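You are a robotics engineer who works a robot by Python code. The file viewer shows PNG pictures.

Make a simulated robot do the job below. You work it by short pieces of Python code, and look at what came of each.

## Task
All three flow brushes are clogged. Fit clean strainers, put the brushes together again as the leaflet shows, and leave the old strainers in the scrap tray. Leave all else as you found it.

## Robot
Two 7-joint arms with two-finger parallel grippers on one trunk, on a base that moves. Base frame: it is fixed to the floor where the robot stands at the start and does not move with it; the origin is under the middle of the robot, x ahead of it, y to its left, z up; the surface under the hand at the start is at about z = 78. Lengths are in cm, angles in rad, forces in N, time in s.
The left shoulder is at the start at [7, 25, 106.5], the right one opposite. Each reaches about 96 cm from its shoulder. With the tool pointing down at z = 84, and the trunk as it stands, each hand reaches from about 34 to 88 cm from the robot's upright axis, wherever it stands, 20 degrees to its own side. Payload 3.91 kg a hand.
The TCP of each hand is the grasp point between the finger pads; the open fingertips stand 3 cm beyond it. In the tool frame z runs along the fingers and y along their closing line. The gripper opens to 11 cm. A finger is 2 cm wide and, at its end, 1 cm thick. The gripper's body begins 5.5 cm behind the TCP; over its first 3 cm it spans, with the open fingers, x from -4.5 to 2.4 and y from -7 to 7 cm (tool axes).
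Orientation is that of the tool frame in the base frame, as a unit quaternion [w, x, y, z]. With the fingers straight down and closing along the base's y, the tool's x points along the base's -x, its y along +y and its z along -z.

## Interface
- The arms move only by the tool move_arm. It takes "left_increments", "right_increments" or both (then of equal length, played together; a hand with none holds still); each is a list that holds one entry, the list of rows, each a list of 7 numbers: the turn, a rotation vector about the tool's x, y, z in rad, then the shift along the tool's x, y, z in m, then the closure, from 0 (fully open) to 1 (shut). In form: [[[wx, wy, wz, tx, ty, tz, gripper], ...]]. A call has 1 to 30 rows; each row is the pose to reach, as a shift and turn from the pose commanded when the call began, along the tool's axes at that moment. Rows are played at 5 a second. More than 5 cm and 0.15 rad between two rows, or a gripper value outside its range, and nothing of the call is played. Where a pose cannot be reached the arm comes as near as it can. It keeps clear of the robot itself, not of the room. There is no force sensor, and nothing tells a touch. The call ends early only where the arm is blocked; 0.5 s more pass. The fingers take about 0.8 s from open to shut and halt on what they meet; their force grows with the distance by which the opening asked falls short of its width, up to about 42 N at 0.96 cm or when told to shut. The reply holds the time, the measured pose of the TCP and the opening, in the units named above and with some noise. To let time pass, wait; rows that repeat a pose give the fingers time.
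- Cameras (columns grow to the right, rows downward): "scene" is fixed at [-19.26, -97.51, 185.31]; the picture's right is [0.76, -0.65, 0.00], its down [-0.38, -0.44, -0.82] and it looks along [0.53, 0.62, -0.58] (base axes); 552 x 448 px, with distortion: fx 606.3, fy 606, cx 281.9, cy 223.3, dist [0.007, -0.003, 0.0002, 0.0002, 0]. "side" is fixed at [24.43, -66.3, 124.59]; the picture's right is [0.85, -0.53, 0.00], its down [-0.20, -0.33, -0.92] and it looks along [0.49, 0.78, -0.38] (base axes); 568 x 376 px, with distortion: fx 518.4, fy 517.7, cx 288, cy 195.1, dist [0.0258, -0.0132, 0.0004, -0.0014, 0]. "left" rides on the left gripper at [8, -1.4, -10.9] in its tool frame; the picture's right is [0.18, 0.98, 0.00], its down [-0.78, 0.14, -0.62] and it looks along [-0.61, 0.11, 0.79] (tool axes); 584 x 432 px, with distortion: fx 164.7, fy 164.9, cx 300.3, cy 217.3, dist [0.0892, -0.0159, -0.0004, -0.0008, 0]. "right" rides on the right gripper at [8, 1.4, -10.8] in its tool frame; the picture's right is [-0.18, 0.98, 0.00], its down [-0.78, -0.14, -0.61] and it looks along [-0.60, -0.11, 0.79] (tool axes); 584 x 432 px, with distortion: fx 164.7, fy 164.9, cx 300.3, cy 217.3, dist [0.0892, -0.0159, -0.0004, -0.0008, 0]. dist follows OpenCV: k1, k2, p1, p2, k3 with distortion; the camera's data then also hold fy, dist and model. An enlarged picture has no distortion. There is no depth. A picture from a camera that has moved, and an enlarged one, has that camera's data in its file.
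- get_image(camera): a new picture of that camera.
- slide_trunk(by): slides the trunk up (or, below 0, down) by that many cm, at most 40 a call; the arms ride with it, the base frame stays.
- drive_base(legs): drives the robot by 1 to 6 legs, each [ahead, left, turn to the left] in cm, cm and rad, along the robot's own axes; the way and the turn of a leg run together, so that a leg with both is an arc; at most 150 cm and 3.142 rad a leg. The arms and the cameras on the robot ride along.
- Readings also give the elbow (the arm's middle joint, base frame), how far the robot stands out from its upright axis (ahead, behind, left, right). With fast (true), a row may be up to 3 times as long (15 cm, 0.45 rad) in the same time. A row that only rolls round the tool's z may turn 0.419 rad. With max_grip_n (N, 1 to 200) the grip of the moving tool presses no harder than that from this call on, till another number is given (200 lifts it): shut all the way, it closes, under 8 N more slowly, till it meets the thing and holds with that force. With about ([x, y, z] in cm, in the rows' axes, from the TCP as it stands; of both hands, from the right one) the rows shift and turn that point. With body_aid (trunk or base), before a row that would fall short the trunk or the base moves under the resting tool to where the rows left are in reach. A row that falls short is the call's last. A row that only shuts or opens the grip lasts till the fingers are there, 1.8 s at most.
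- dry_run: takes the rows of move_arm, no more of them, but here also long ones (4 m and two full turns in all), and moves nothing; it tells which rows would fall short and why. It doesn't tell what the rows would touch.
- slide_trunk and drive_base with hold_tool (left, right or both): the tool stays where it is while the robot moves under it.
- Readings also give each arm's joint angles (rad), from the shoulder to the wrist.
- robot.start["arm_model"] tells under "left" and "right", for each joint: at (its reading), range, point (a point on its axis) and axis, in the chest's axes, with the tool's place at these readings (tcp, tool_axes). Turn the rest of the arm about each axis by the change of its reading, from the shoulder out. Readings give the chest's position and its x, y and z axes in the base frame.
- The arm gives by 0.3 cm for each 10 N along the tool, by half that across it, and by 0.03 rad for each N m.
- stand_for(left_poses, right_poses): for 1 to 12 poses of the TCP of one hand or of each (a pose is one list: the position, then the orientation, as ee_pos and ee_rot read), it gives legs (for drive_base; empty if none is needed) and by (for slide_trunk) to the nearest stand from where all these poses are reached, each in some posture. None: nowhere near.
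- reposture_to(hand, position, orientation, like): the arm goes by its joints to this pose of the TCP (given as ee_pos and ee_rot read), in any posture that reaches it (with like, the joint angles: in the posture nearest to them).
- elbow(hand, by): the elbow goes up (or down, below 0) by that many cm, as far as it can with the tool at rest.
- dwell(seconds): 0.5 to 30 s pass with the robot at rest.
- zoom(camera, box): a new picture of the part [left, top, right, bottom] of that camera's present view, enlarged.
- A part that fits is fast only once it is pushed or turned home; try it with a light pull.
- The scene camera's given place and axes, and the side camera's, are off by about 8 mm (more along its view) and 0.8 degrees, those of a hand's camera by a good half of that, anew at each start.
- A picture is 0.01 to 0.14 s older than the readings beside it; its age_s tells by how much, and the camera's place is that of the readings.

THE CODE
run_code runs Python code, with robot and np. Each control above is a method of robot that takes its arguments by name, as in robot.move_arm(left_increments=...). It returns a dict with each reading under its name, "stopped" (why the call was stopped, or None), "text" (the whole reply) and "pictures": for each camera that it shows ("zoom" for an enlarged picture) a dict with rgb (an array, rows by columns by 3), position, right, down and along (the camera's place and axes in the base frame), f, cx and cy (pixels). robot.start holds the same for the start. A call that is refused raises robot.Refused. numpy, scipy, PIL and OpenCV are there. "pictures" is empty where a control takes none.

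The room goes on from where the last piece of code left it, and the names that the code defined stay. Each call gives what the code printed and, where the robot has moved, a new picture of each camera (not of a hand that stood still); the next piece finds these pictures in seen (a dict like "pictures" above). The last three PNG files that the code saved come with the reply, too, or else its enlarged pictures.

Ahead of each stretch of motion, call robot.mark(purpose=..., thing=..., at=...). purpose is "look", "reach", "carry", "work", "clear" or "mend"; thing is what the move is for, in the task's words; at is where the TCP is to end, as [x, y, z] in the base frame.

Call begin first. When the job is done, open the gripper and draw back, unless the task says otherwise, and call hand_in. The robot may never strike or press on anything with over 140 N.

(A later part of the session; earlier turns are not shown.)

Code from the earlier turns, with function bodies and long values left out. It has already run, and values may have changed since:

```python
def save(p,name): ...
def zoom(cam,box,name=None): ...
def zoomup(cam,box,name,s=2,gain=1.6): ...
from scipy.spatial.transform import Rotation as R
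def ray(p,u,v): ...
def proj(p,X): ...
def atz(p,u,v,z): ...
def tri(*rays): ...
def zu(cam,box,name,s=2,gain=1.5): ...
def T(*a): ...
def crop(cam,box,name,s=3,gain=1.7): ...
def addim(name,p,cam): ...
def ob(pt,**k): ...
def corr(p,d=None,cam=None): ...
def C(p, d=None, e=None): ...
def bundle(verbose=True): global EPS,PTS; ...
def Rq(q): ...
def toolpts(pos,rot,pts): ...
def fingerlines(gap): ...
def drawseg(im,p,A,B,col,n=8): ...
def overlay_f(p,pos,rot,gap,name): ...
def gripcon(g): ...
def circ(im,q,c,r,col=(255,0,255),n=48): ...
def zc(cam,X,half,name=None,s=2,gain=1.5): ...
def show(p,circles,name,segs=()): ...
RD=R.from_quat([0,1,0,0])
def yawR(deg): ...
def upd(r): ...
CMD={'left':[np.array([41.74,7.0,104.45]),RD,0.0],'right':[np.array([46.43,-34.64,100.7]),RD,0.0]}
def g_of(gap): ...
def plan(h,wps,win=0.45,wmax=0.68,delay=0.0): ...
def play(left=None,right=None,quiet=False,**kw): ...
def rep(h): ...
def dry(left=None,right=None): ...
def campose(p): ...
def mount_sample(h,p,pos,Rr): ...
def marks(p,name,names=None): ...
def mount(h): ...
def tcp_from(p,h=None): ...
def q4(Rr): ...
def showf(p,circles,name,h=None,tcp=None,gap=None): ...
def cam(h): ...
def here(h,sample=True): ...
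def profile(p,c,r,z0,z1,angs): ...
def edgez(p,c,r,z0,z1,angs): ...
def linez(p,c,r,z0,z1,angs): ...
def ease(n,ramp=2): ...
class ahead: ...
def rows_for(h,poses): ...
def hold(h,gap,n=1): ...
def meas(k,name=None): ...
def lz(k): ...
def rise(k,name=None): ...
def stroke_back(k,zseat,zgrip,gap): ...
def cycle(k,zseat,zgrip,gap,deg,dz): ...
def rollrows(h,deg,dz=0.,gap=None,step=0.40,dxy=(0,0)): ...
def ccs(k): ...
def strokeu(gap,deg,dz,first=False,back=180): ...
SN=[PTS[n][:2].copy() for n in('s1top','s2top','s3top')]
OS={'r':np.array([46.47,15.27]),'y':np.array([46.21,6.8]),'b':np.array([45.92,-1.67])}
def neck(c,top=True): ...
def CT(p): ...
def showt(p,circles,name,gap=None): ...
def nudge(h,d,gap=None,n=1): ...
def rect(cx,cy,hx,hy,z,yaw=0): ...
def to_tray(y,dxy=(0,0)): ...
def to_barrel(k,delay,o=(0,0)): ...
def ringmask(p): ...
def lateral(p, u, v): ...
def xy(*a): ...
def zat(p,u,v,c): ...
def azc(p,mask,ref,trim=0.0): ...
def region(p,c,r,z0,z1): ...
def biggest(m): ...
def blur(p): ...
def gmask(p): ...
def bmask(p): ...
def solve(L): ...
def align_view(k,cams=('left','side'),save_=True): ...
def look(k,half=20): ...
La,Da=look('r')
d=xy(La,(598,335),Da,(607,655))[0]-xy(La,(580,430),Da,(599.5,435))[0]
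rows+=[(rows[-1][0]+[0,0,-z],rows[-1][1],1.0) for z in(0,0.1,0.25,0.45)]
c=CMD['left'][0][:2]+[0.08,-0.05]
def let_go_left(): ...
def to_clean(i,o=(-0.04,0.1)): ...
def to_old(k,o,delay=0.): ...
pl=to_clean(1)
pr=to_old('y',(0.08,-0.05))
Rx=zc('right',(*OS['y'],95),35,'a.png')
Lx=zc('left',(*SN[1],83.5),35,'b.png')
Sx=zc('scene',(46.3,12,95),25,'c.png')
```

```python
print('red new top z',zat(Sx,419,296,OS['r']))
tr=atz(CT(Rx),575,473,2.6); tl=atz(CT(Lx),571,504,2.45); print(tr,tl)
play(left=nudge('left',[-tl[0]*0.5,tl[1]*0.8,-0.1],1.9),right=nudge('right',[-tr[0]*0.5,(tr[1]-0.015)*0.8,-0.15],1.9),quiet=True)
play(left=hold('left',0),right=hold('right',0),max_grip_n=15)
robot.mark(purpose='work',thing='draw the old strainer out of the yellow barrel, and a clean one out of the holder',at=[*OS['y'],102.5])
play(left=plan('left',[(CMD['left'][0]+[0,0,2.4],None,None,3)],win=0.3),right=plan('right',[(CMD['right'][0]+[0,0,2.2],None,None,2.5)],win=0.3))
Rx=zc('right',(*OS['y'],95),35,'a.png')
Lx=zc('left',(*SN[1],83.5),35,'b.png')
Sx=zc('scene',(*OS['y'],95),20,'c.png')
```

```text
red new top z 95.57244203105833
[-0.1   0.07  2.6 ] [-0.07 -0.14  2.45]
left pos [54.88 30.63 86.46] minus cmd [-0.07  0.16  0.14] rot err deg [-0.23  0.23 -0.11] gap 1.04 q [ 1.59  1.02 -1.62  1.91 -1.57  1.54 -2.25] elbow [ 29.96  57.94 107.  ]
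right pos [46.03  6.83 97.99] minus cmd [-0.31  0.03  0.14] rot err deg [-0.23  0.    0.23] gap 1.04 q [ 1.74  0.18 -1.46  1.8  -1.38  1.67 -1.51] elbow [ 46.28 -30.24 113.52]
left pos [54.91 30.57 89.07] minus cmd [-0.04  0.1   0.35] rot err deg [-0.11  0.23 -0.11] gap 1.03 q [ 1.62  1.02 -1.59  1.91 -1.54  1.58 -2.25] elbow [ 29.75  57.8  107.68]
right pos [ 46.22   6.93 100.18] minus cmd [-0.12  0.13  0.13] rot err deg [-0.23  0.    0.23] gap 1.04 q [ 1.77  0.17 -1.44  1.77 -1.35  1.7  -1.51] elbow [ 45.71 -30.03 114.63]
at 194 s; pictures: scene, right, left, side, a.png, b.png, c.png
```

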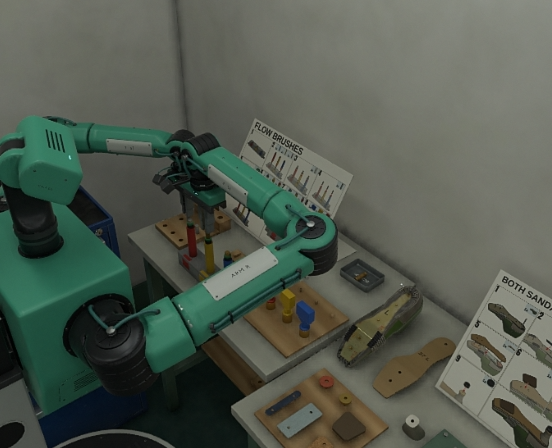

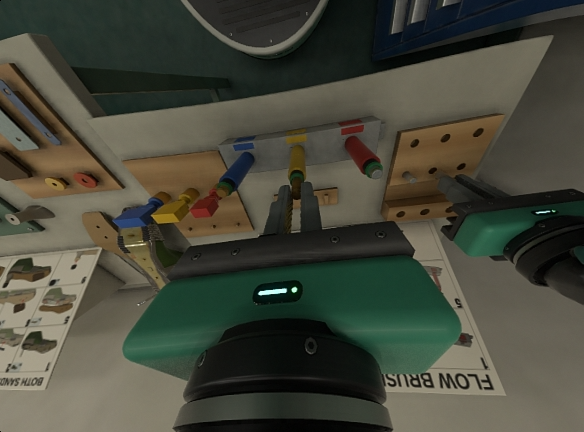

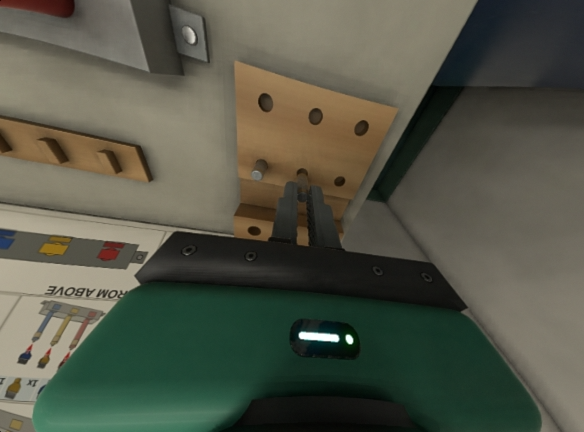

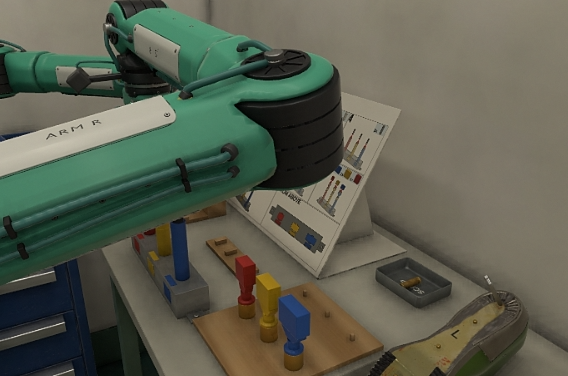

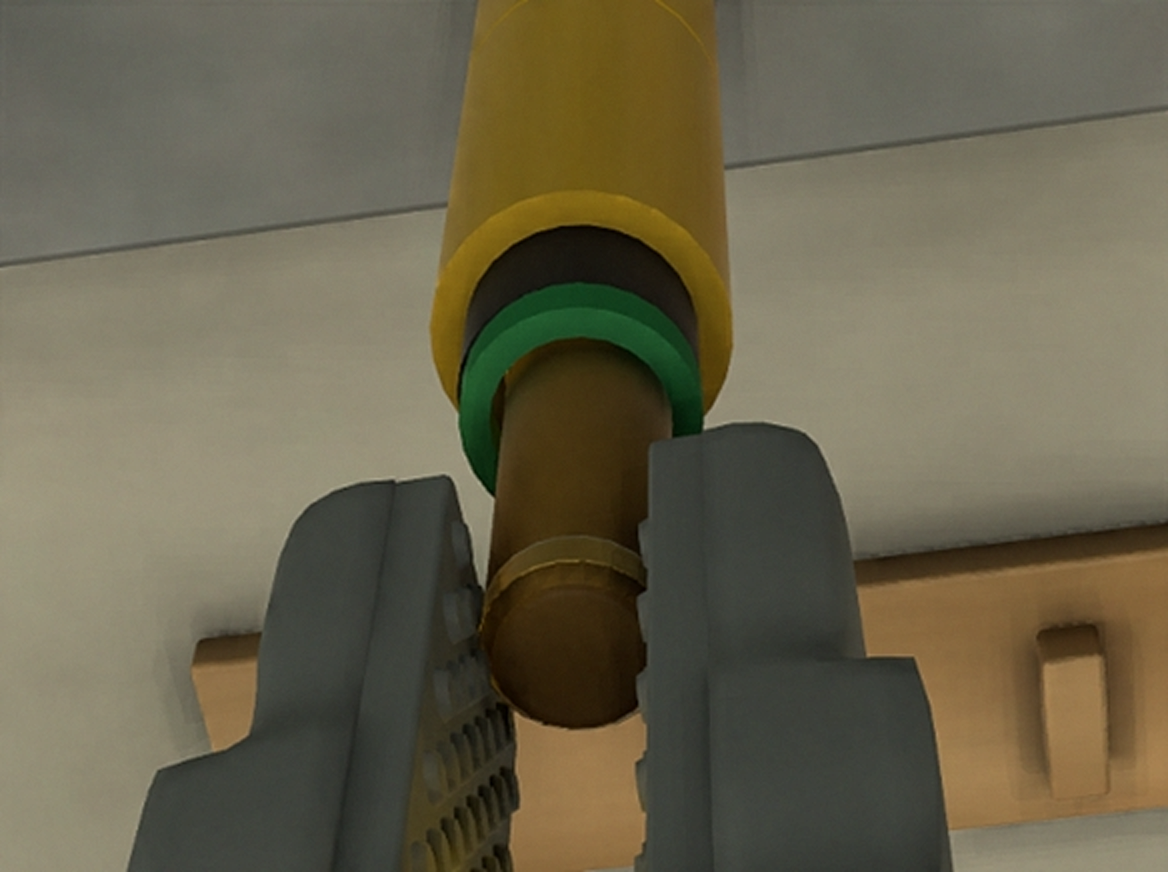

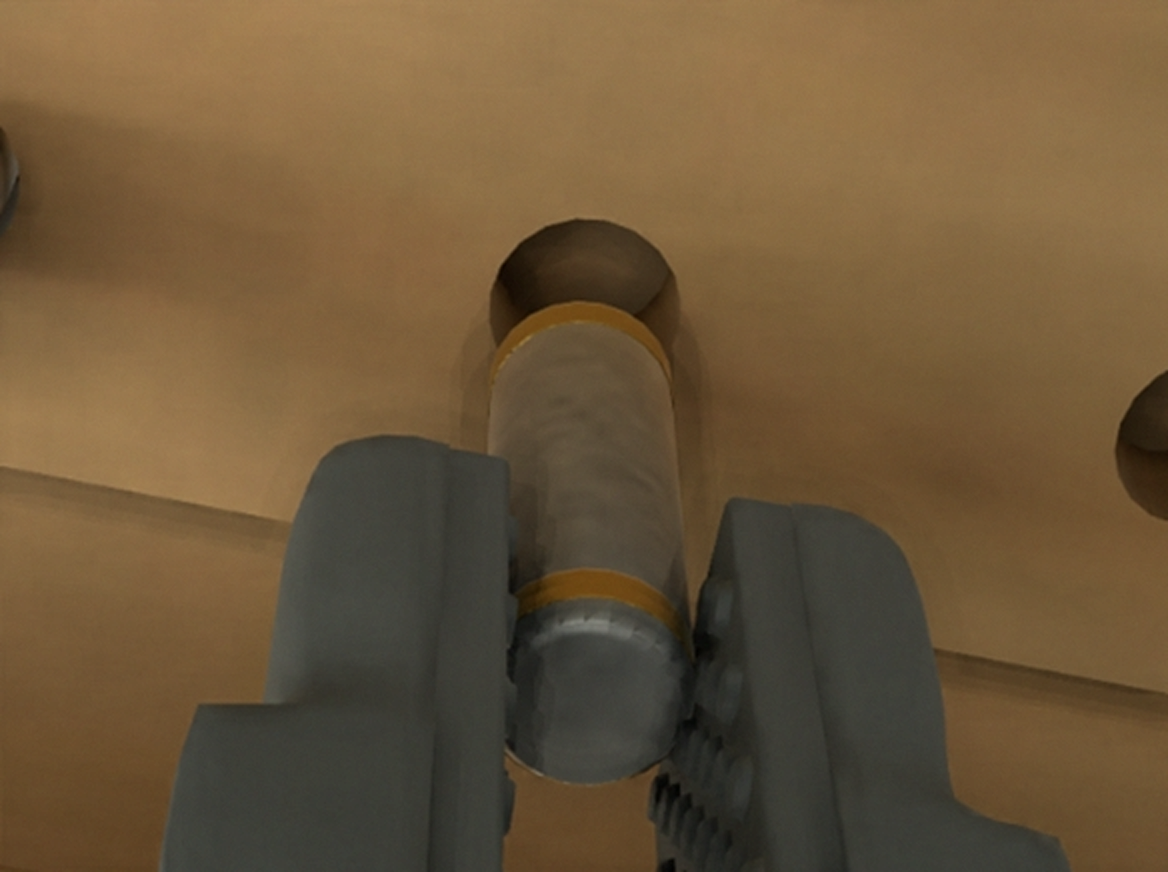

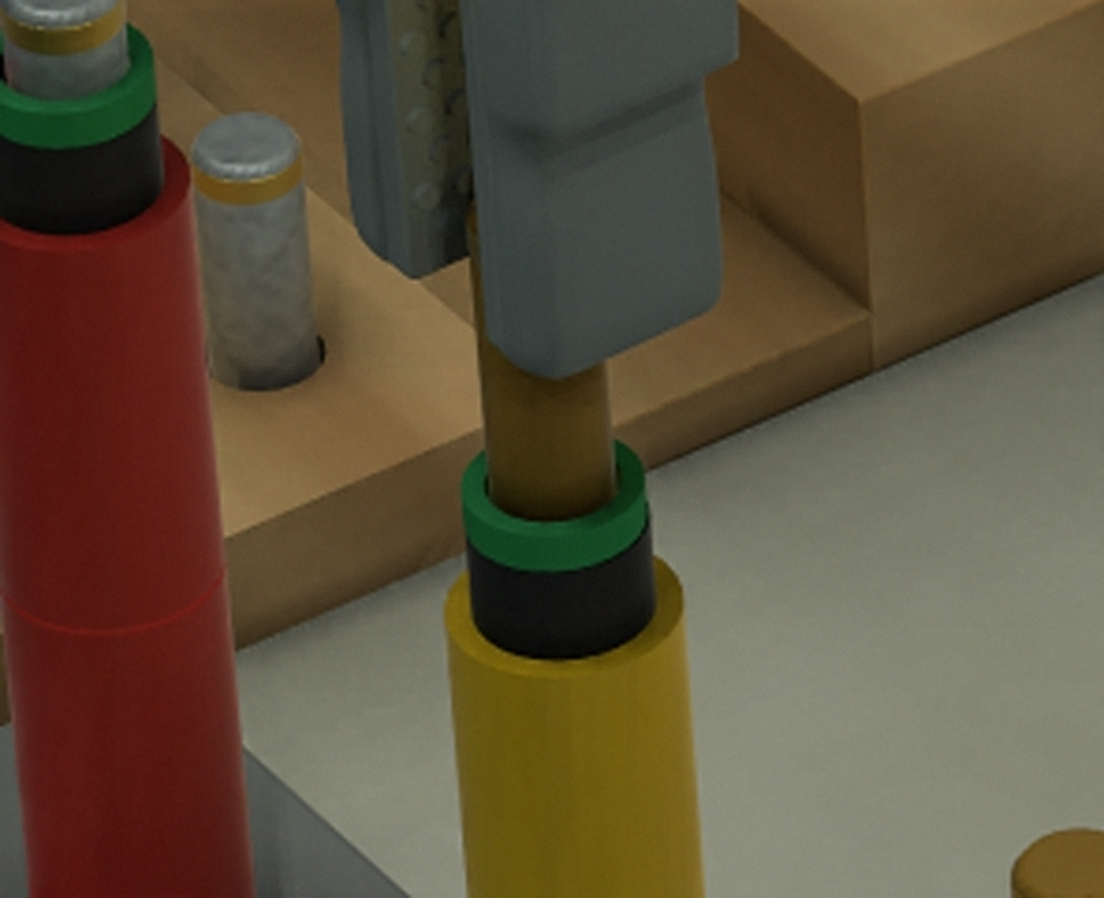

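```python
def to_barrel(k,delay,o=(0,0)):
    c=OS[k]+o; s=CMD['left'][0]
    return plan('left',[((*s[:2],92),None,None,10),((52.5,21,103),None,None,18),((c[0]+0.6,c[1]+1.5,104),None,None,18),((*c,103.3),None,None,8),((*c,101.35),None,None,3)],delay=delay)
robot.mark(purpose='carry',thing='old strainer to the scrap tray; clean strainer to the yellow barrel',at=[75.6,-19.4,85.6])
pr=to_tray(-19.4,(0,-0.05)); pr+=[(pr[-1][0]+[0,0,-0.25],pr[-1][1],1.0)]
pl=to_barrel('y',1.0,(0.0,-0.07))
print(np.round([np.linalg.norm(a[0]-b[0]) for a,b in zip(pl,pr)],0)); dry(pl,pr)
play(pl,pr)
Rx=zc('right',(78,-17.5,81),70,'c.png')
_=align_view('y')
```

```text
[28. 28. 28. 28. 29. 30. 32. 33. 33. 34. 34. 36. 37. 38. 38. 38. 39. 40. 41. 42. 42. 42.]
23 rows: every row is in reach
left pos [ 46.16   6.79 101.44] minus cmd [-0.05  0.06  0.09] rot err deg [-0.11  0.23 -0.11] gap 1.03 q [ 1.85  0.53 -1.49  2.   -1.25  1.67 -1.65] elbow [ 41.05  43.45 116.57]
right pos [ 75.48 -19.28  85.8 ] minus cmd [-0.12  0.12  0.25] rot err deg [ 0.08  0.01 -0.22] gap 1.04 q [ 1.49  0.66 -1.6   1.6  -2.26  1.12 -2.02] elbow [ 39.85 -47.93 103.76]
ring (array([46.179,  6.807]), array([-0.,  0.]), array([1.676, 1.673])) 
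band (array([46.31 ,  6.767]), array([0., 0.]), array([1.225, 1.161])) 
to ring [-0.132  0.039] end z about 95.29
at 200 s; pictures: scene, right, left, side, c.png, a.png, b.png
```

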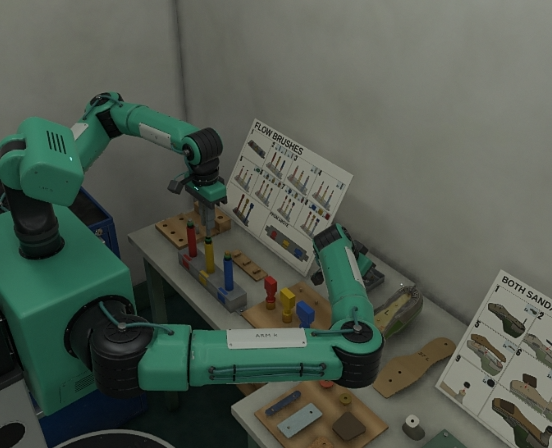

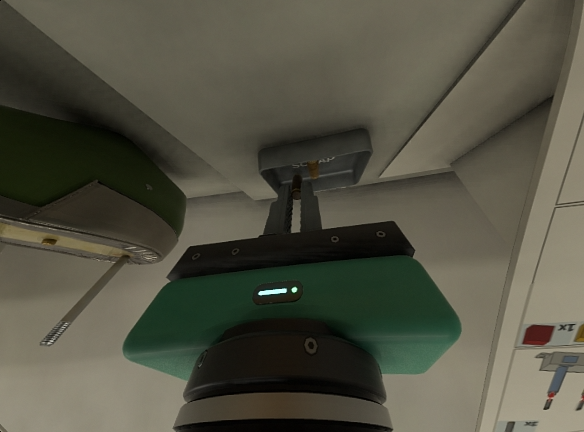

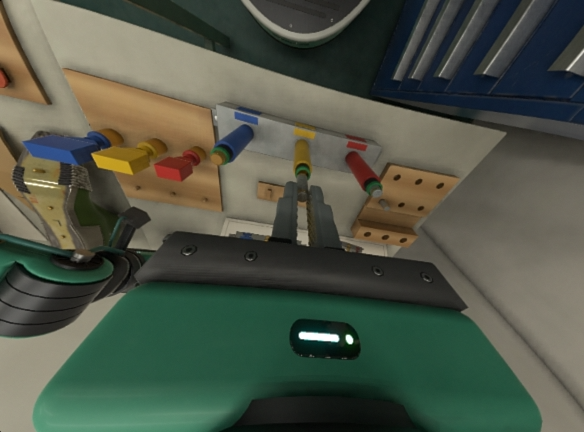

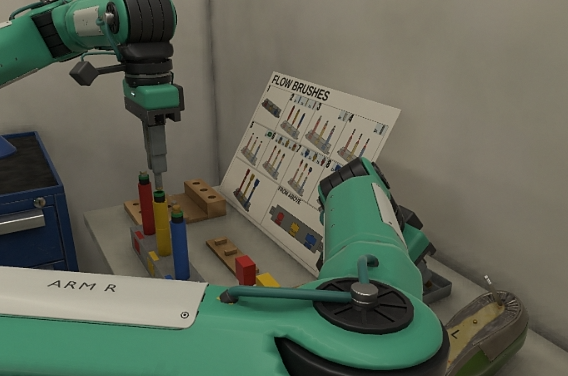

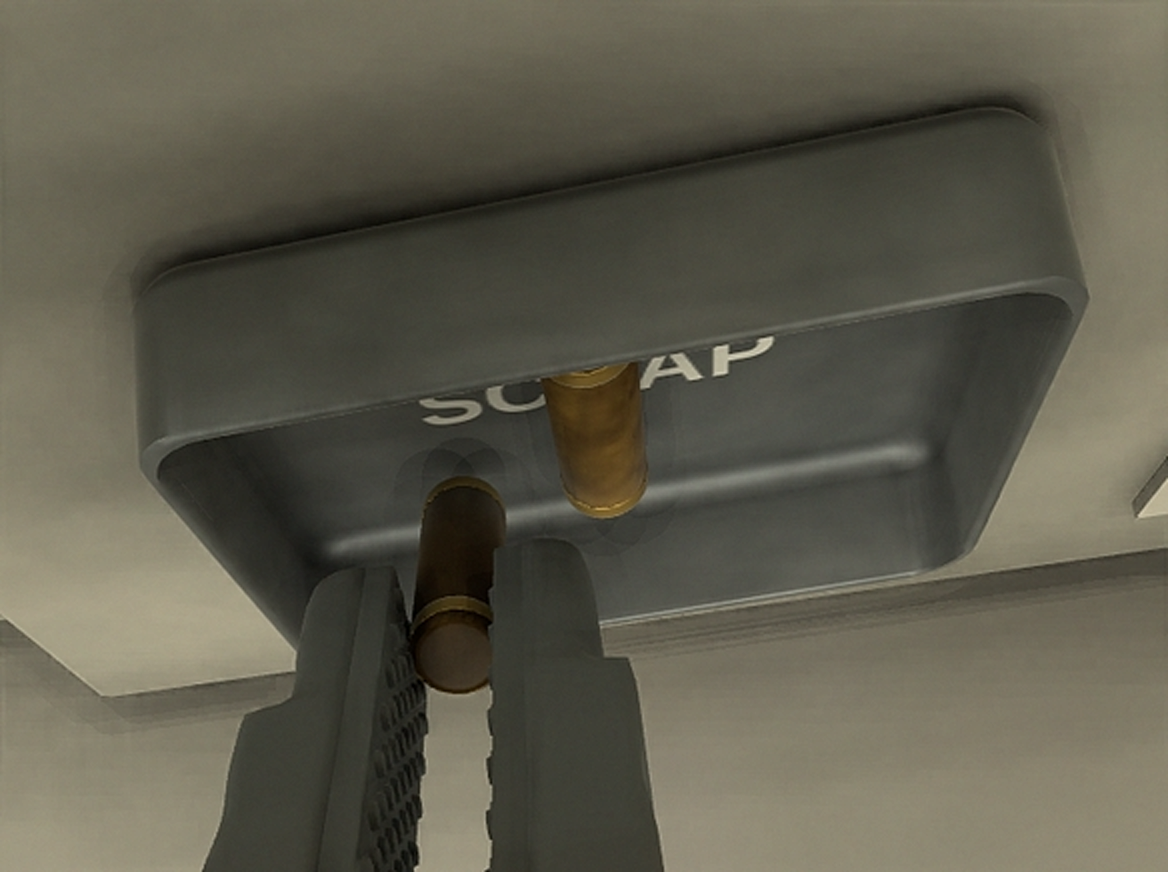

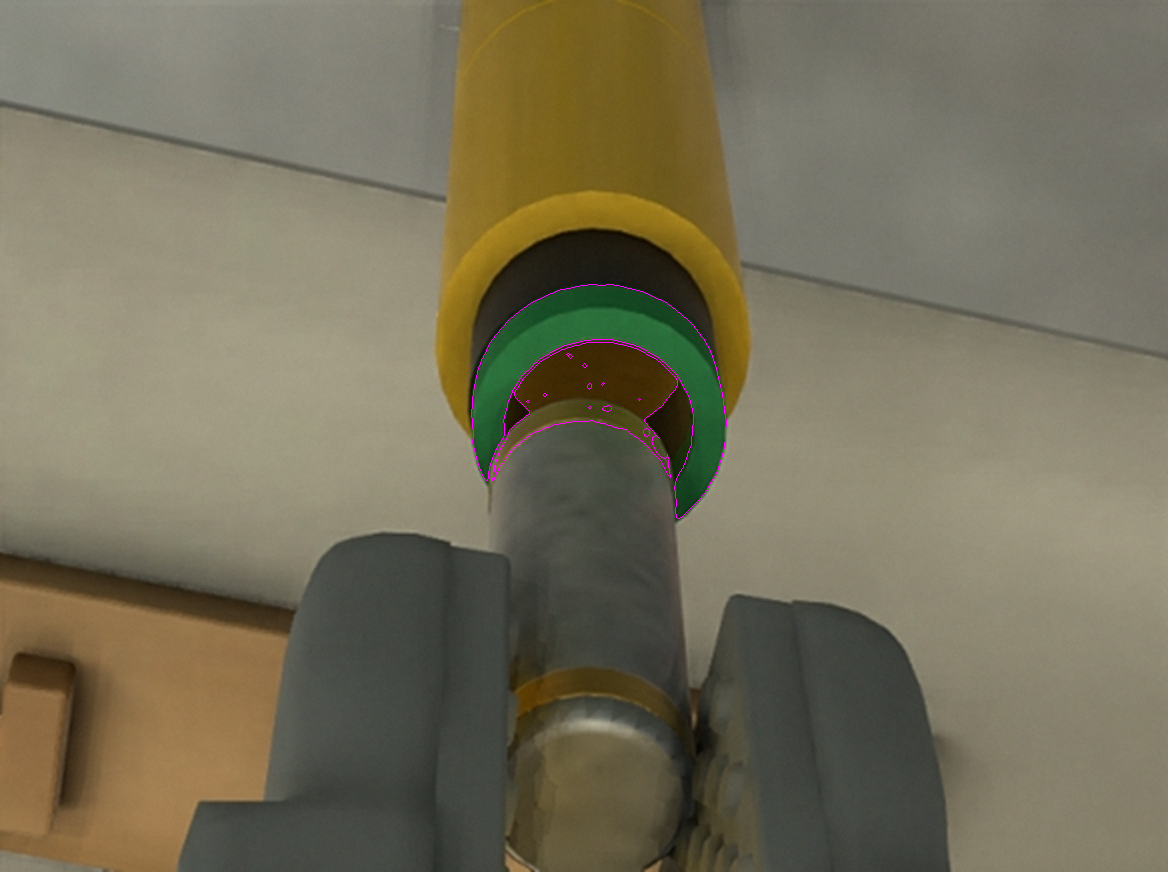

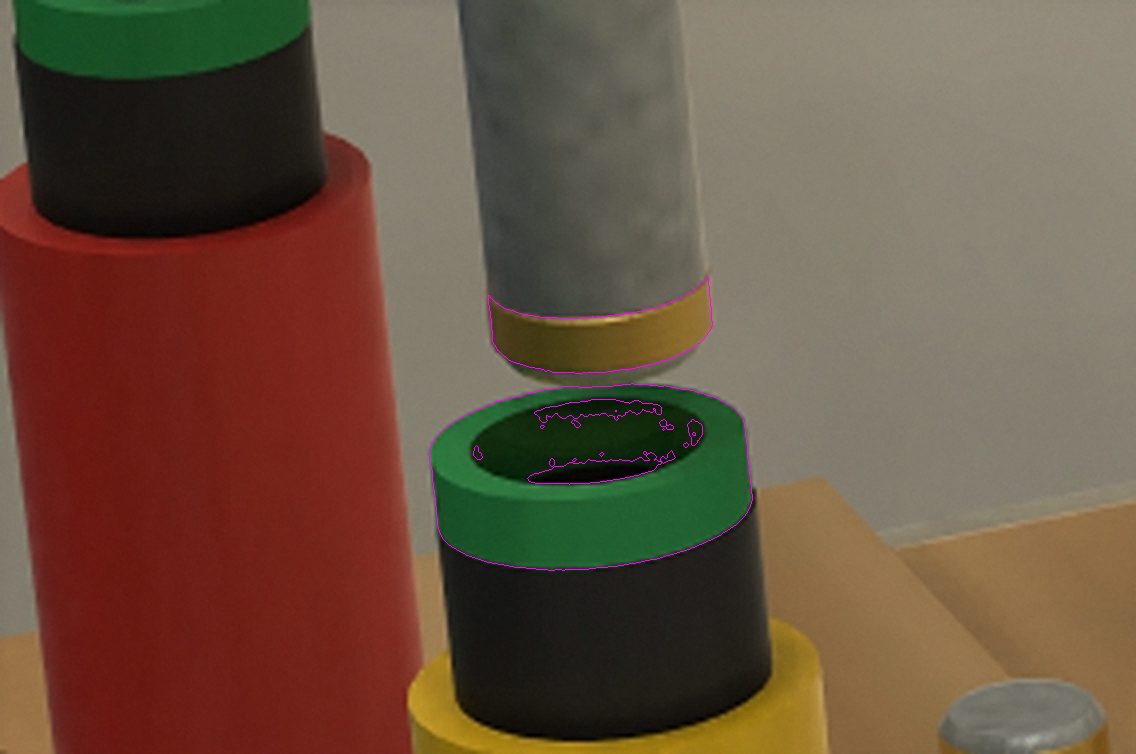

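```python
La,Da=_[2]
def offs(La,Da,s,rg,sh):
    S_,R_,H_=[xy(La,a,Da,b)[0] for a,b in(s,rg,sh)]
    with np.printoptions(precision=3): print('to ring',R_-S_,'to bore',H_-S_)
    return R_-S_,H_-S_
dr,db=offs(La,Da,((581.5,490),(600.5,310)),((599,420),(587.5,440)),((592.5,340),(615.5,690)))
print('end z',zat(Da,602,350,OS['y']))
pr=nudge('right',[0,0,-0.15],n=1); pr+=[(pr[-1][0],pr[-1][1],g_of(g)) for g in(1.5,2.2,2.4)]
play(left=nudge('left',[-0.05,0.08,-0.35],n=3),right=pr)
La,Da=look('y'); Rx=zc('right',(78,-17.5,81),70,'c.png')
```

```text
to ring [-0.111  0.106] to bore [-0.105  0.083]
end z 95.23835854242328
left pos [ 46.17   6.97 100.93] minus cmd [ 0.01  0.16 -0.07] rot err deg [-0.11  0.23 -0.11] gap 1.03 q [ 1.84  0.53 -1.49  2.   -1.26  1.67 -1.64] elbow [ 41.3   43.63 116.14]
right pos [ 75.59 -19.34  85.48] minus cmd [-0.01  0.06  0.08] rot err deg [ 0.08  0.01 -0.22] gap 2.12 q [ 1.49  0.66 -1.6   1.6  -2.26  1.12 -2.02] elbow [ 39.53 -47.86 103.77]
at 201 s; pictures: scene, right, left, side, a.png, b.png, c.png
```

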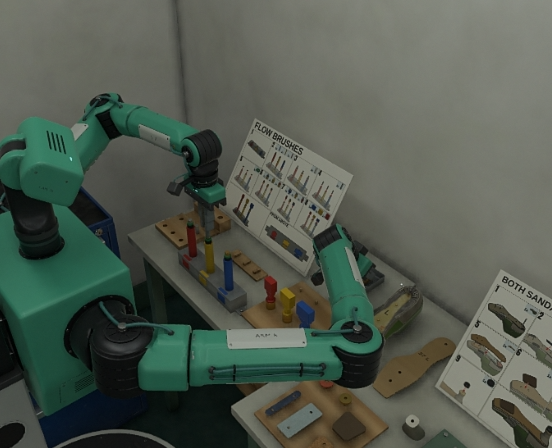

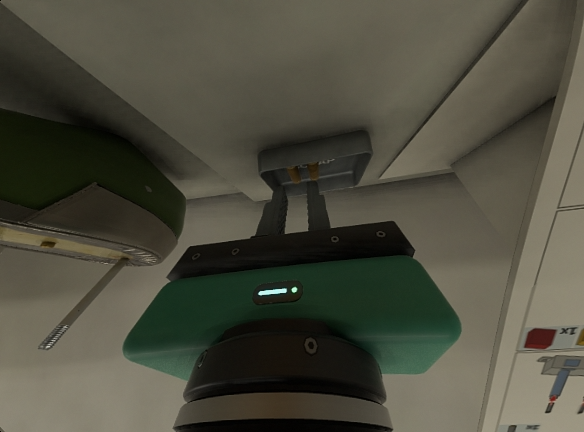

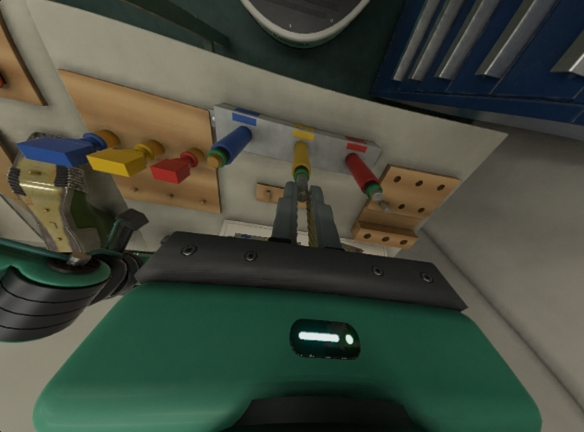

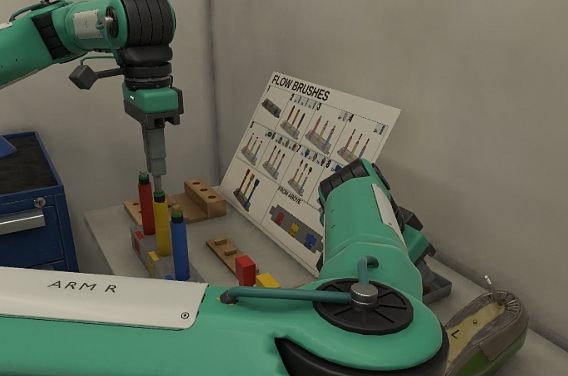

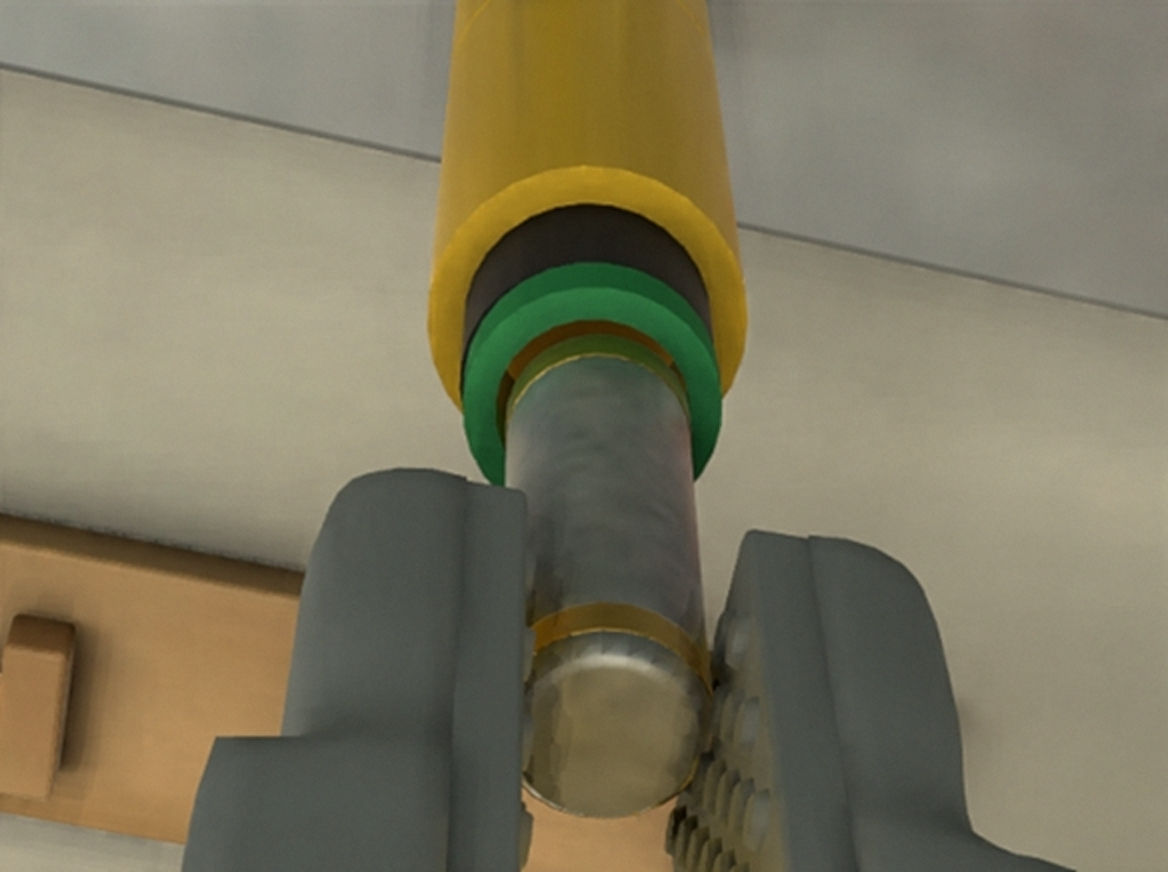

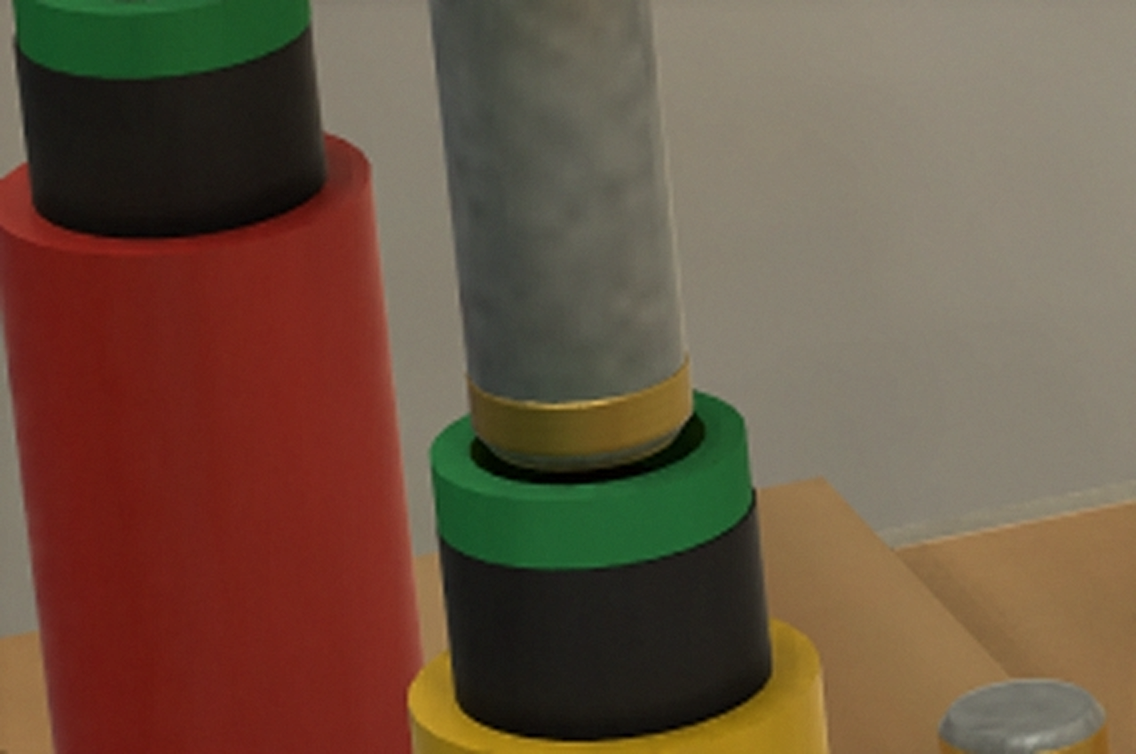

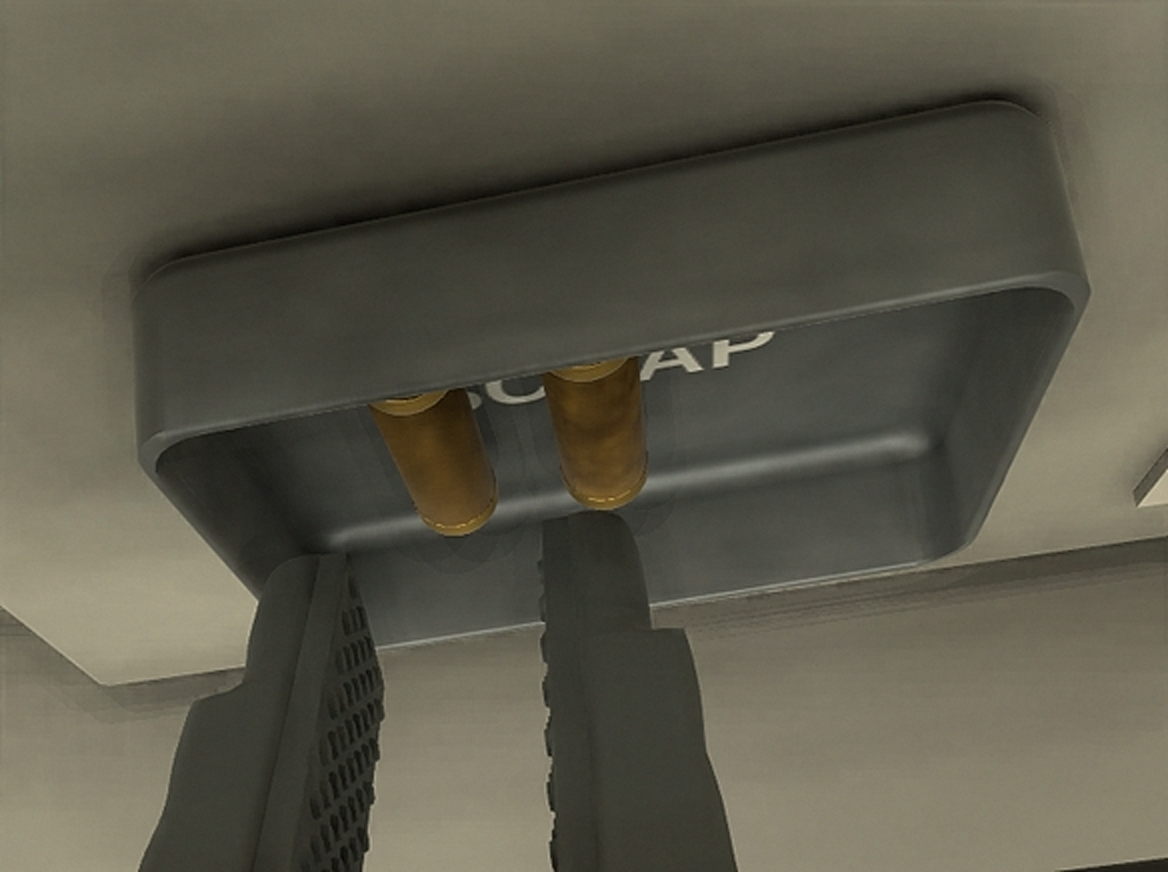

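```python
robot.mark(purpose='carry',thing='clean strainer into the yellow barrel',at=[*OS['y'],97.8])
c=CMD['left'][0][:2]+[0.015,-0.04]; z=CMD['left'][0][2]
play(left=plan('left',[((*c,z-0.2),None,None,1),((*c,z-0.95),None,None,1.2)],win=0.2))
La,Da=look('y')
```

```text
left pos [ 46.14   6.77 100.05] minus cmd [-0.03  0.    0.  ] rot err deg [-0.11  0.23 -0.11] gap 1.03 q [ 1.83  0.53 -1.5   2.01 -1.28  1.66 -1.64] elbow [ 41.35  43.34 115.72]
at 203 s; pictures: scene, left, side, a.png, b.png
```

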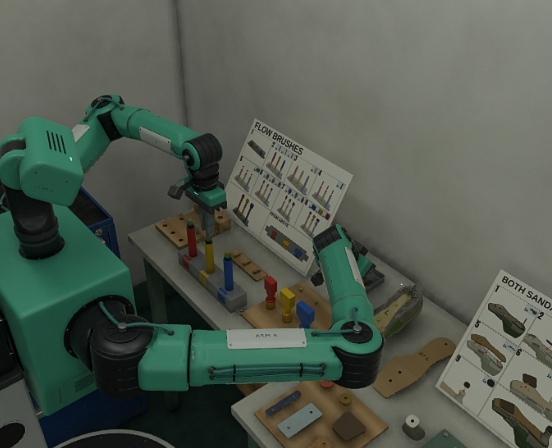

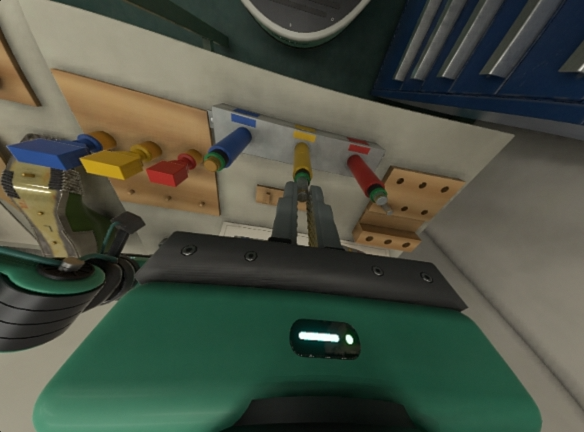

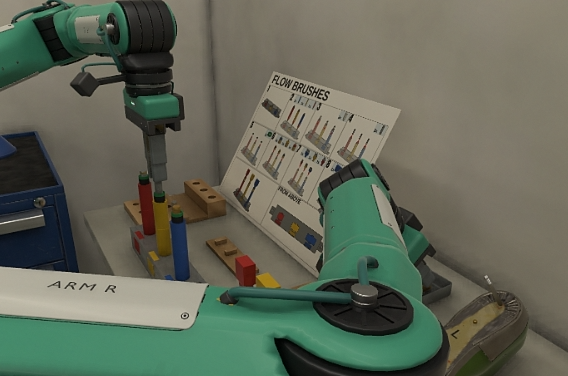

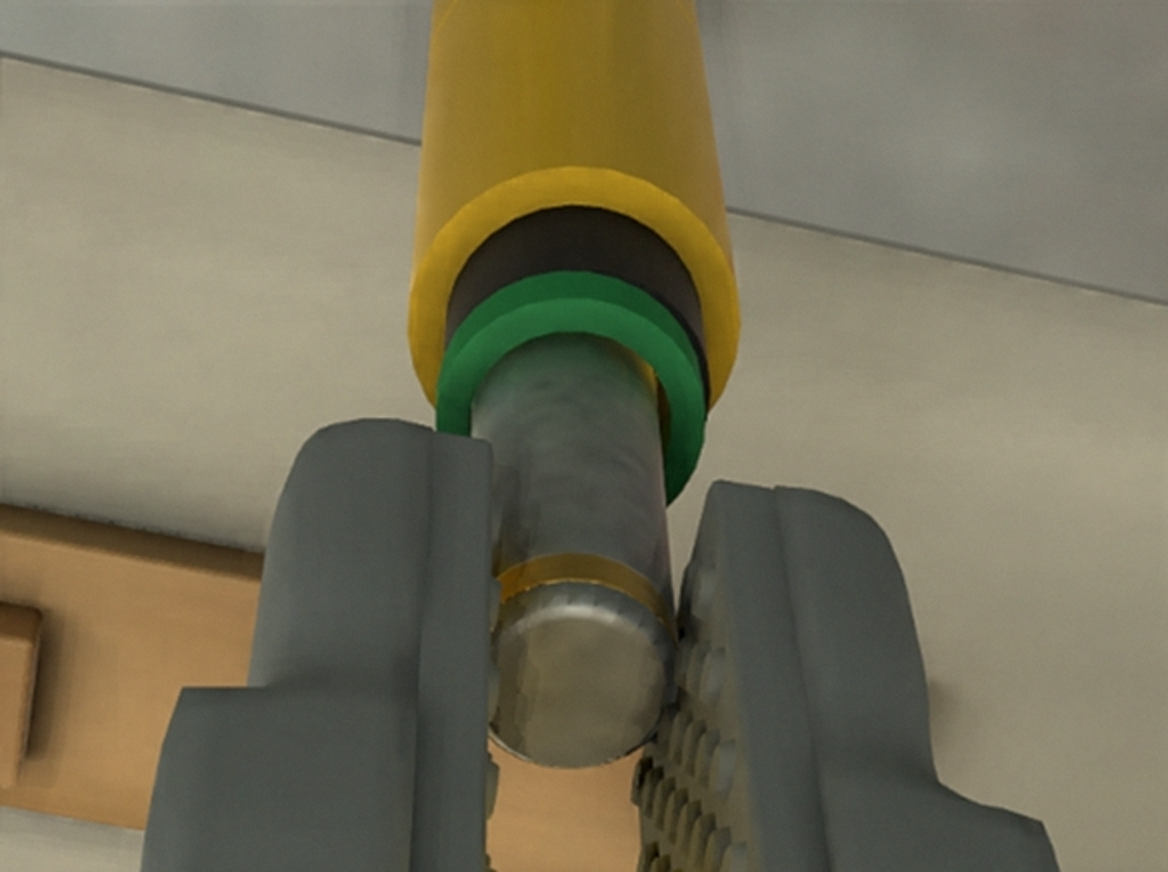

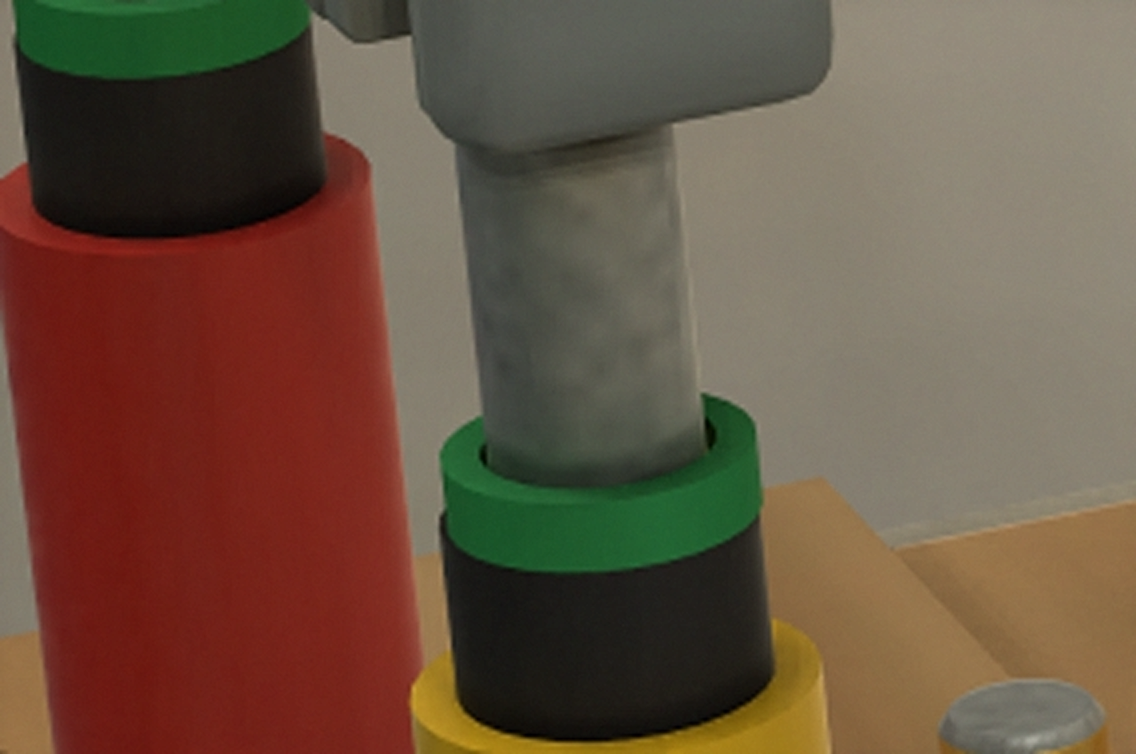

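```python
c=CMD['left'][0][:2]+[0.0,0.04]
play(left=plan('left',[((*c,99.6),None,None,2),((*c,97.85),None,None,2)],win=0.3))
let_go_left()
robot.mark(purpose='reach',thing='old strainer of the blue brush (left hand: the last clean strainer)',at=[*OS['b'],97.9])
def to_clean(i,o=(-0.0,0.0)):
    s=CMD['left'][0]; c=SN[i]+o
    return plan('left',[((*s[:2],101),None,None,7),((c[0]-2,c[1]-4,99.5),None,None,18),((*c,92),None,None,16),((*c,87.8),None,None,7),((*c,86.35),None,None,3)],win=0.4)
def to_old(k,o,delay=0.):
    s=CMD['right'][0]; c=OS[k]+o
    return plan('right',[((73.3,s[1],90),None,None,10),((65,-18.5,97),R.from_euler('y',-25,degrees=True)*RD,None,20),((52,-8,102.3),RD,None,20),((*c,102.3),None,None,15),((*c,99.2),None,None,7),((*c,97.9),None,None,3)],win=0.4,delay=delay)
pl=to_clean(0); pr=to_old('b',(0.12,-0.02))
print(np.round([np.linalg.norm(a[0]-b[0]) for a,b in zip(pl,pr)],0)); dry(pl,pr)
play(pl,pr)
ar=here('right'); al=here('left')
Rx=zc('right',(*OS['b'],95),35,'a.png'); Lx=zc('left',(*SN[0],83.5),35,'b.png')
Sx=zc('scene',(46.2,7,95),30,'c.png')
```

```text
left pos [46.02  6.8  98.05] minus cmd [-0.15 -0.01  0.2 ] rot err deg [-0.11  0.23 -0.11] gap 1.03 q [ 1.8   0.53 -1.52  2.03 -1.32  1.63 -1.63] elbow [ 41.53  43.85 114.44]
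[41. 41. 40. 39. 38. 37. 37. 36. 35. 35. 34. 34. 33. 32. 32. 32. 31. 31.]
19 rows: every row is in reach
left pos [54.91 26.06 86.34] minus cmd [ 0.09  0.08 -0.01] rot err deg [-0.11  0.46  0.  ] gap 2.45 q [ 1.6   0.93 -1.63  1.92 -1.56  1.54 -2.15] elbow [ 32.74  55.89 107.01]
right pos [45.94 -1.59 98.03] minus cmd [-0.1   0.1   0.13] rot err deg [-0.11 -0.11 -0.  ] gap 2.37 q [ 1.72  0.39 -1.44  1.96 -1.37  1.7  -1.55] elbow [ 44.1  -38.45 112.16]
right cam tcp [46.17 -1.67 98.14] minus cmd [0.13 0.02 0.24] rot err [-0.19 -0.2  -0.02] gap 2.37
left cam tcp [54.92 26.05 86.46] minus cmd [0.11 0.07 0.11] rot err [-0.1   0.34  0.09] gap 2.45
at 210 s; pictures: scene, right, left, side, a.png, b.png, c.png
```

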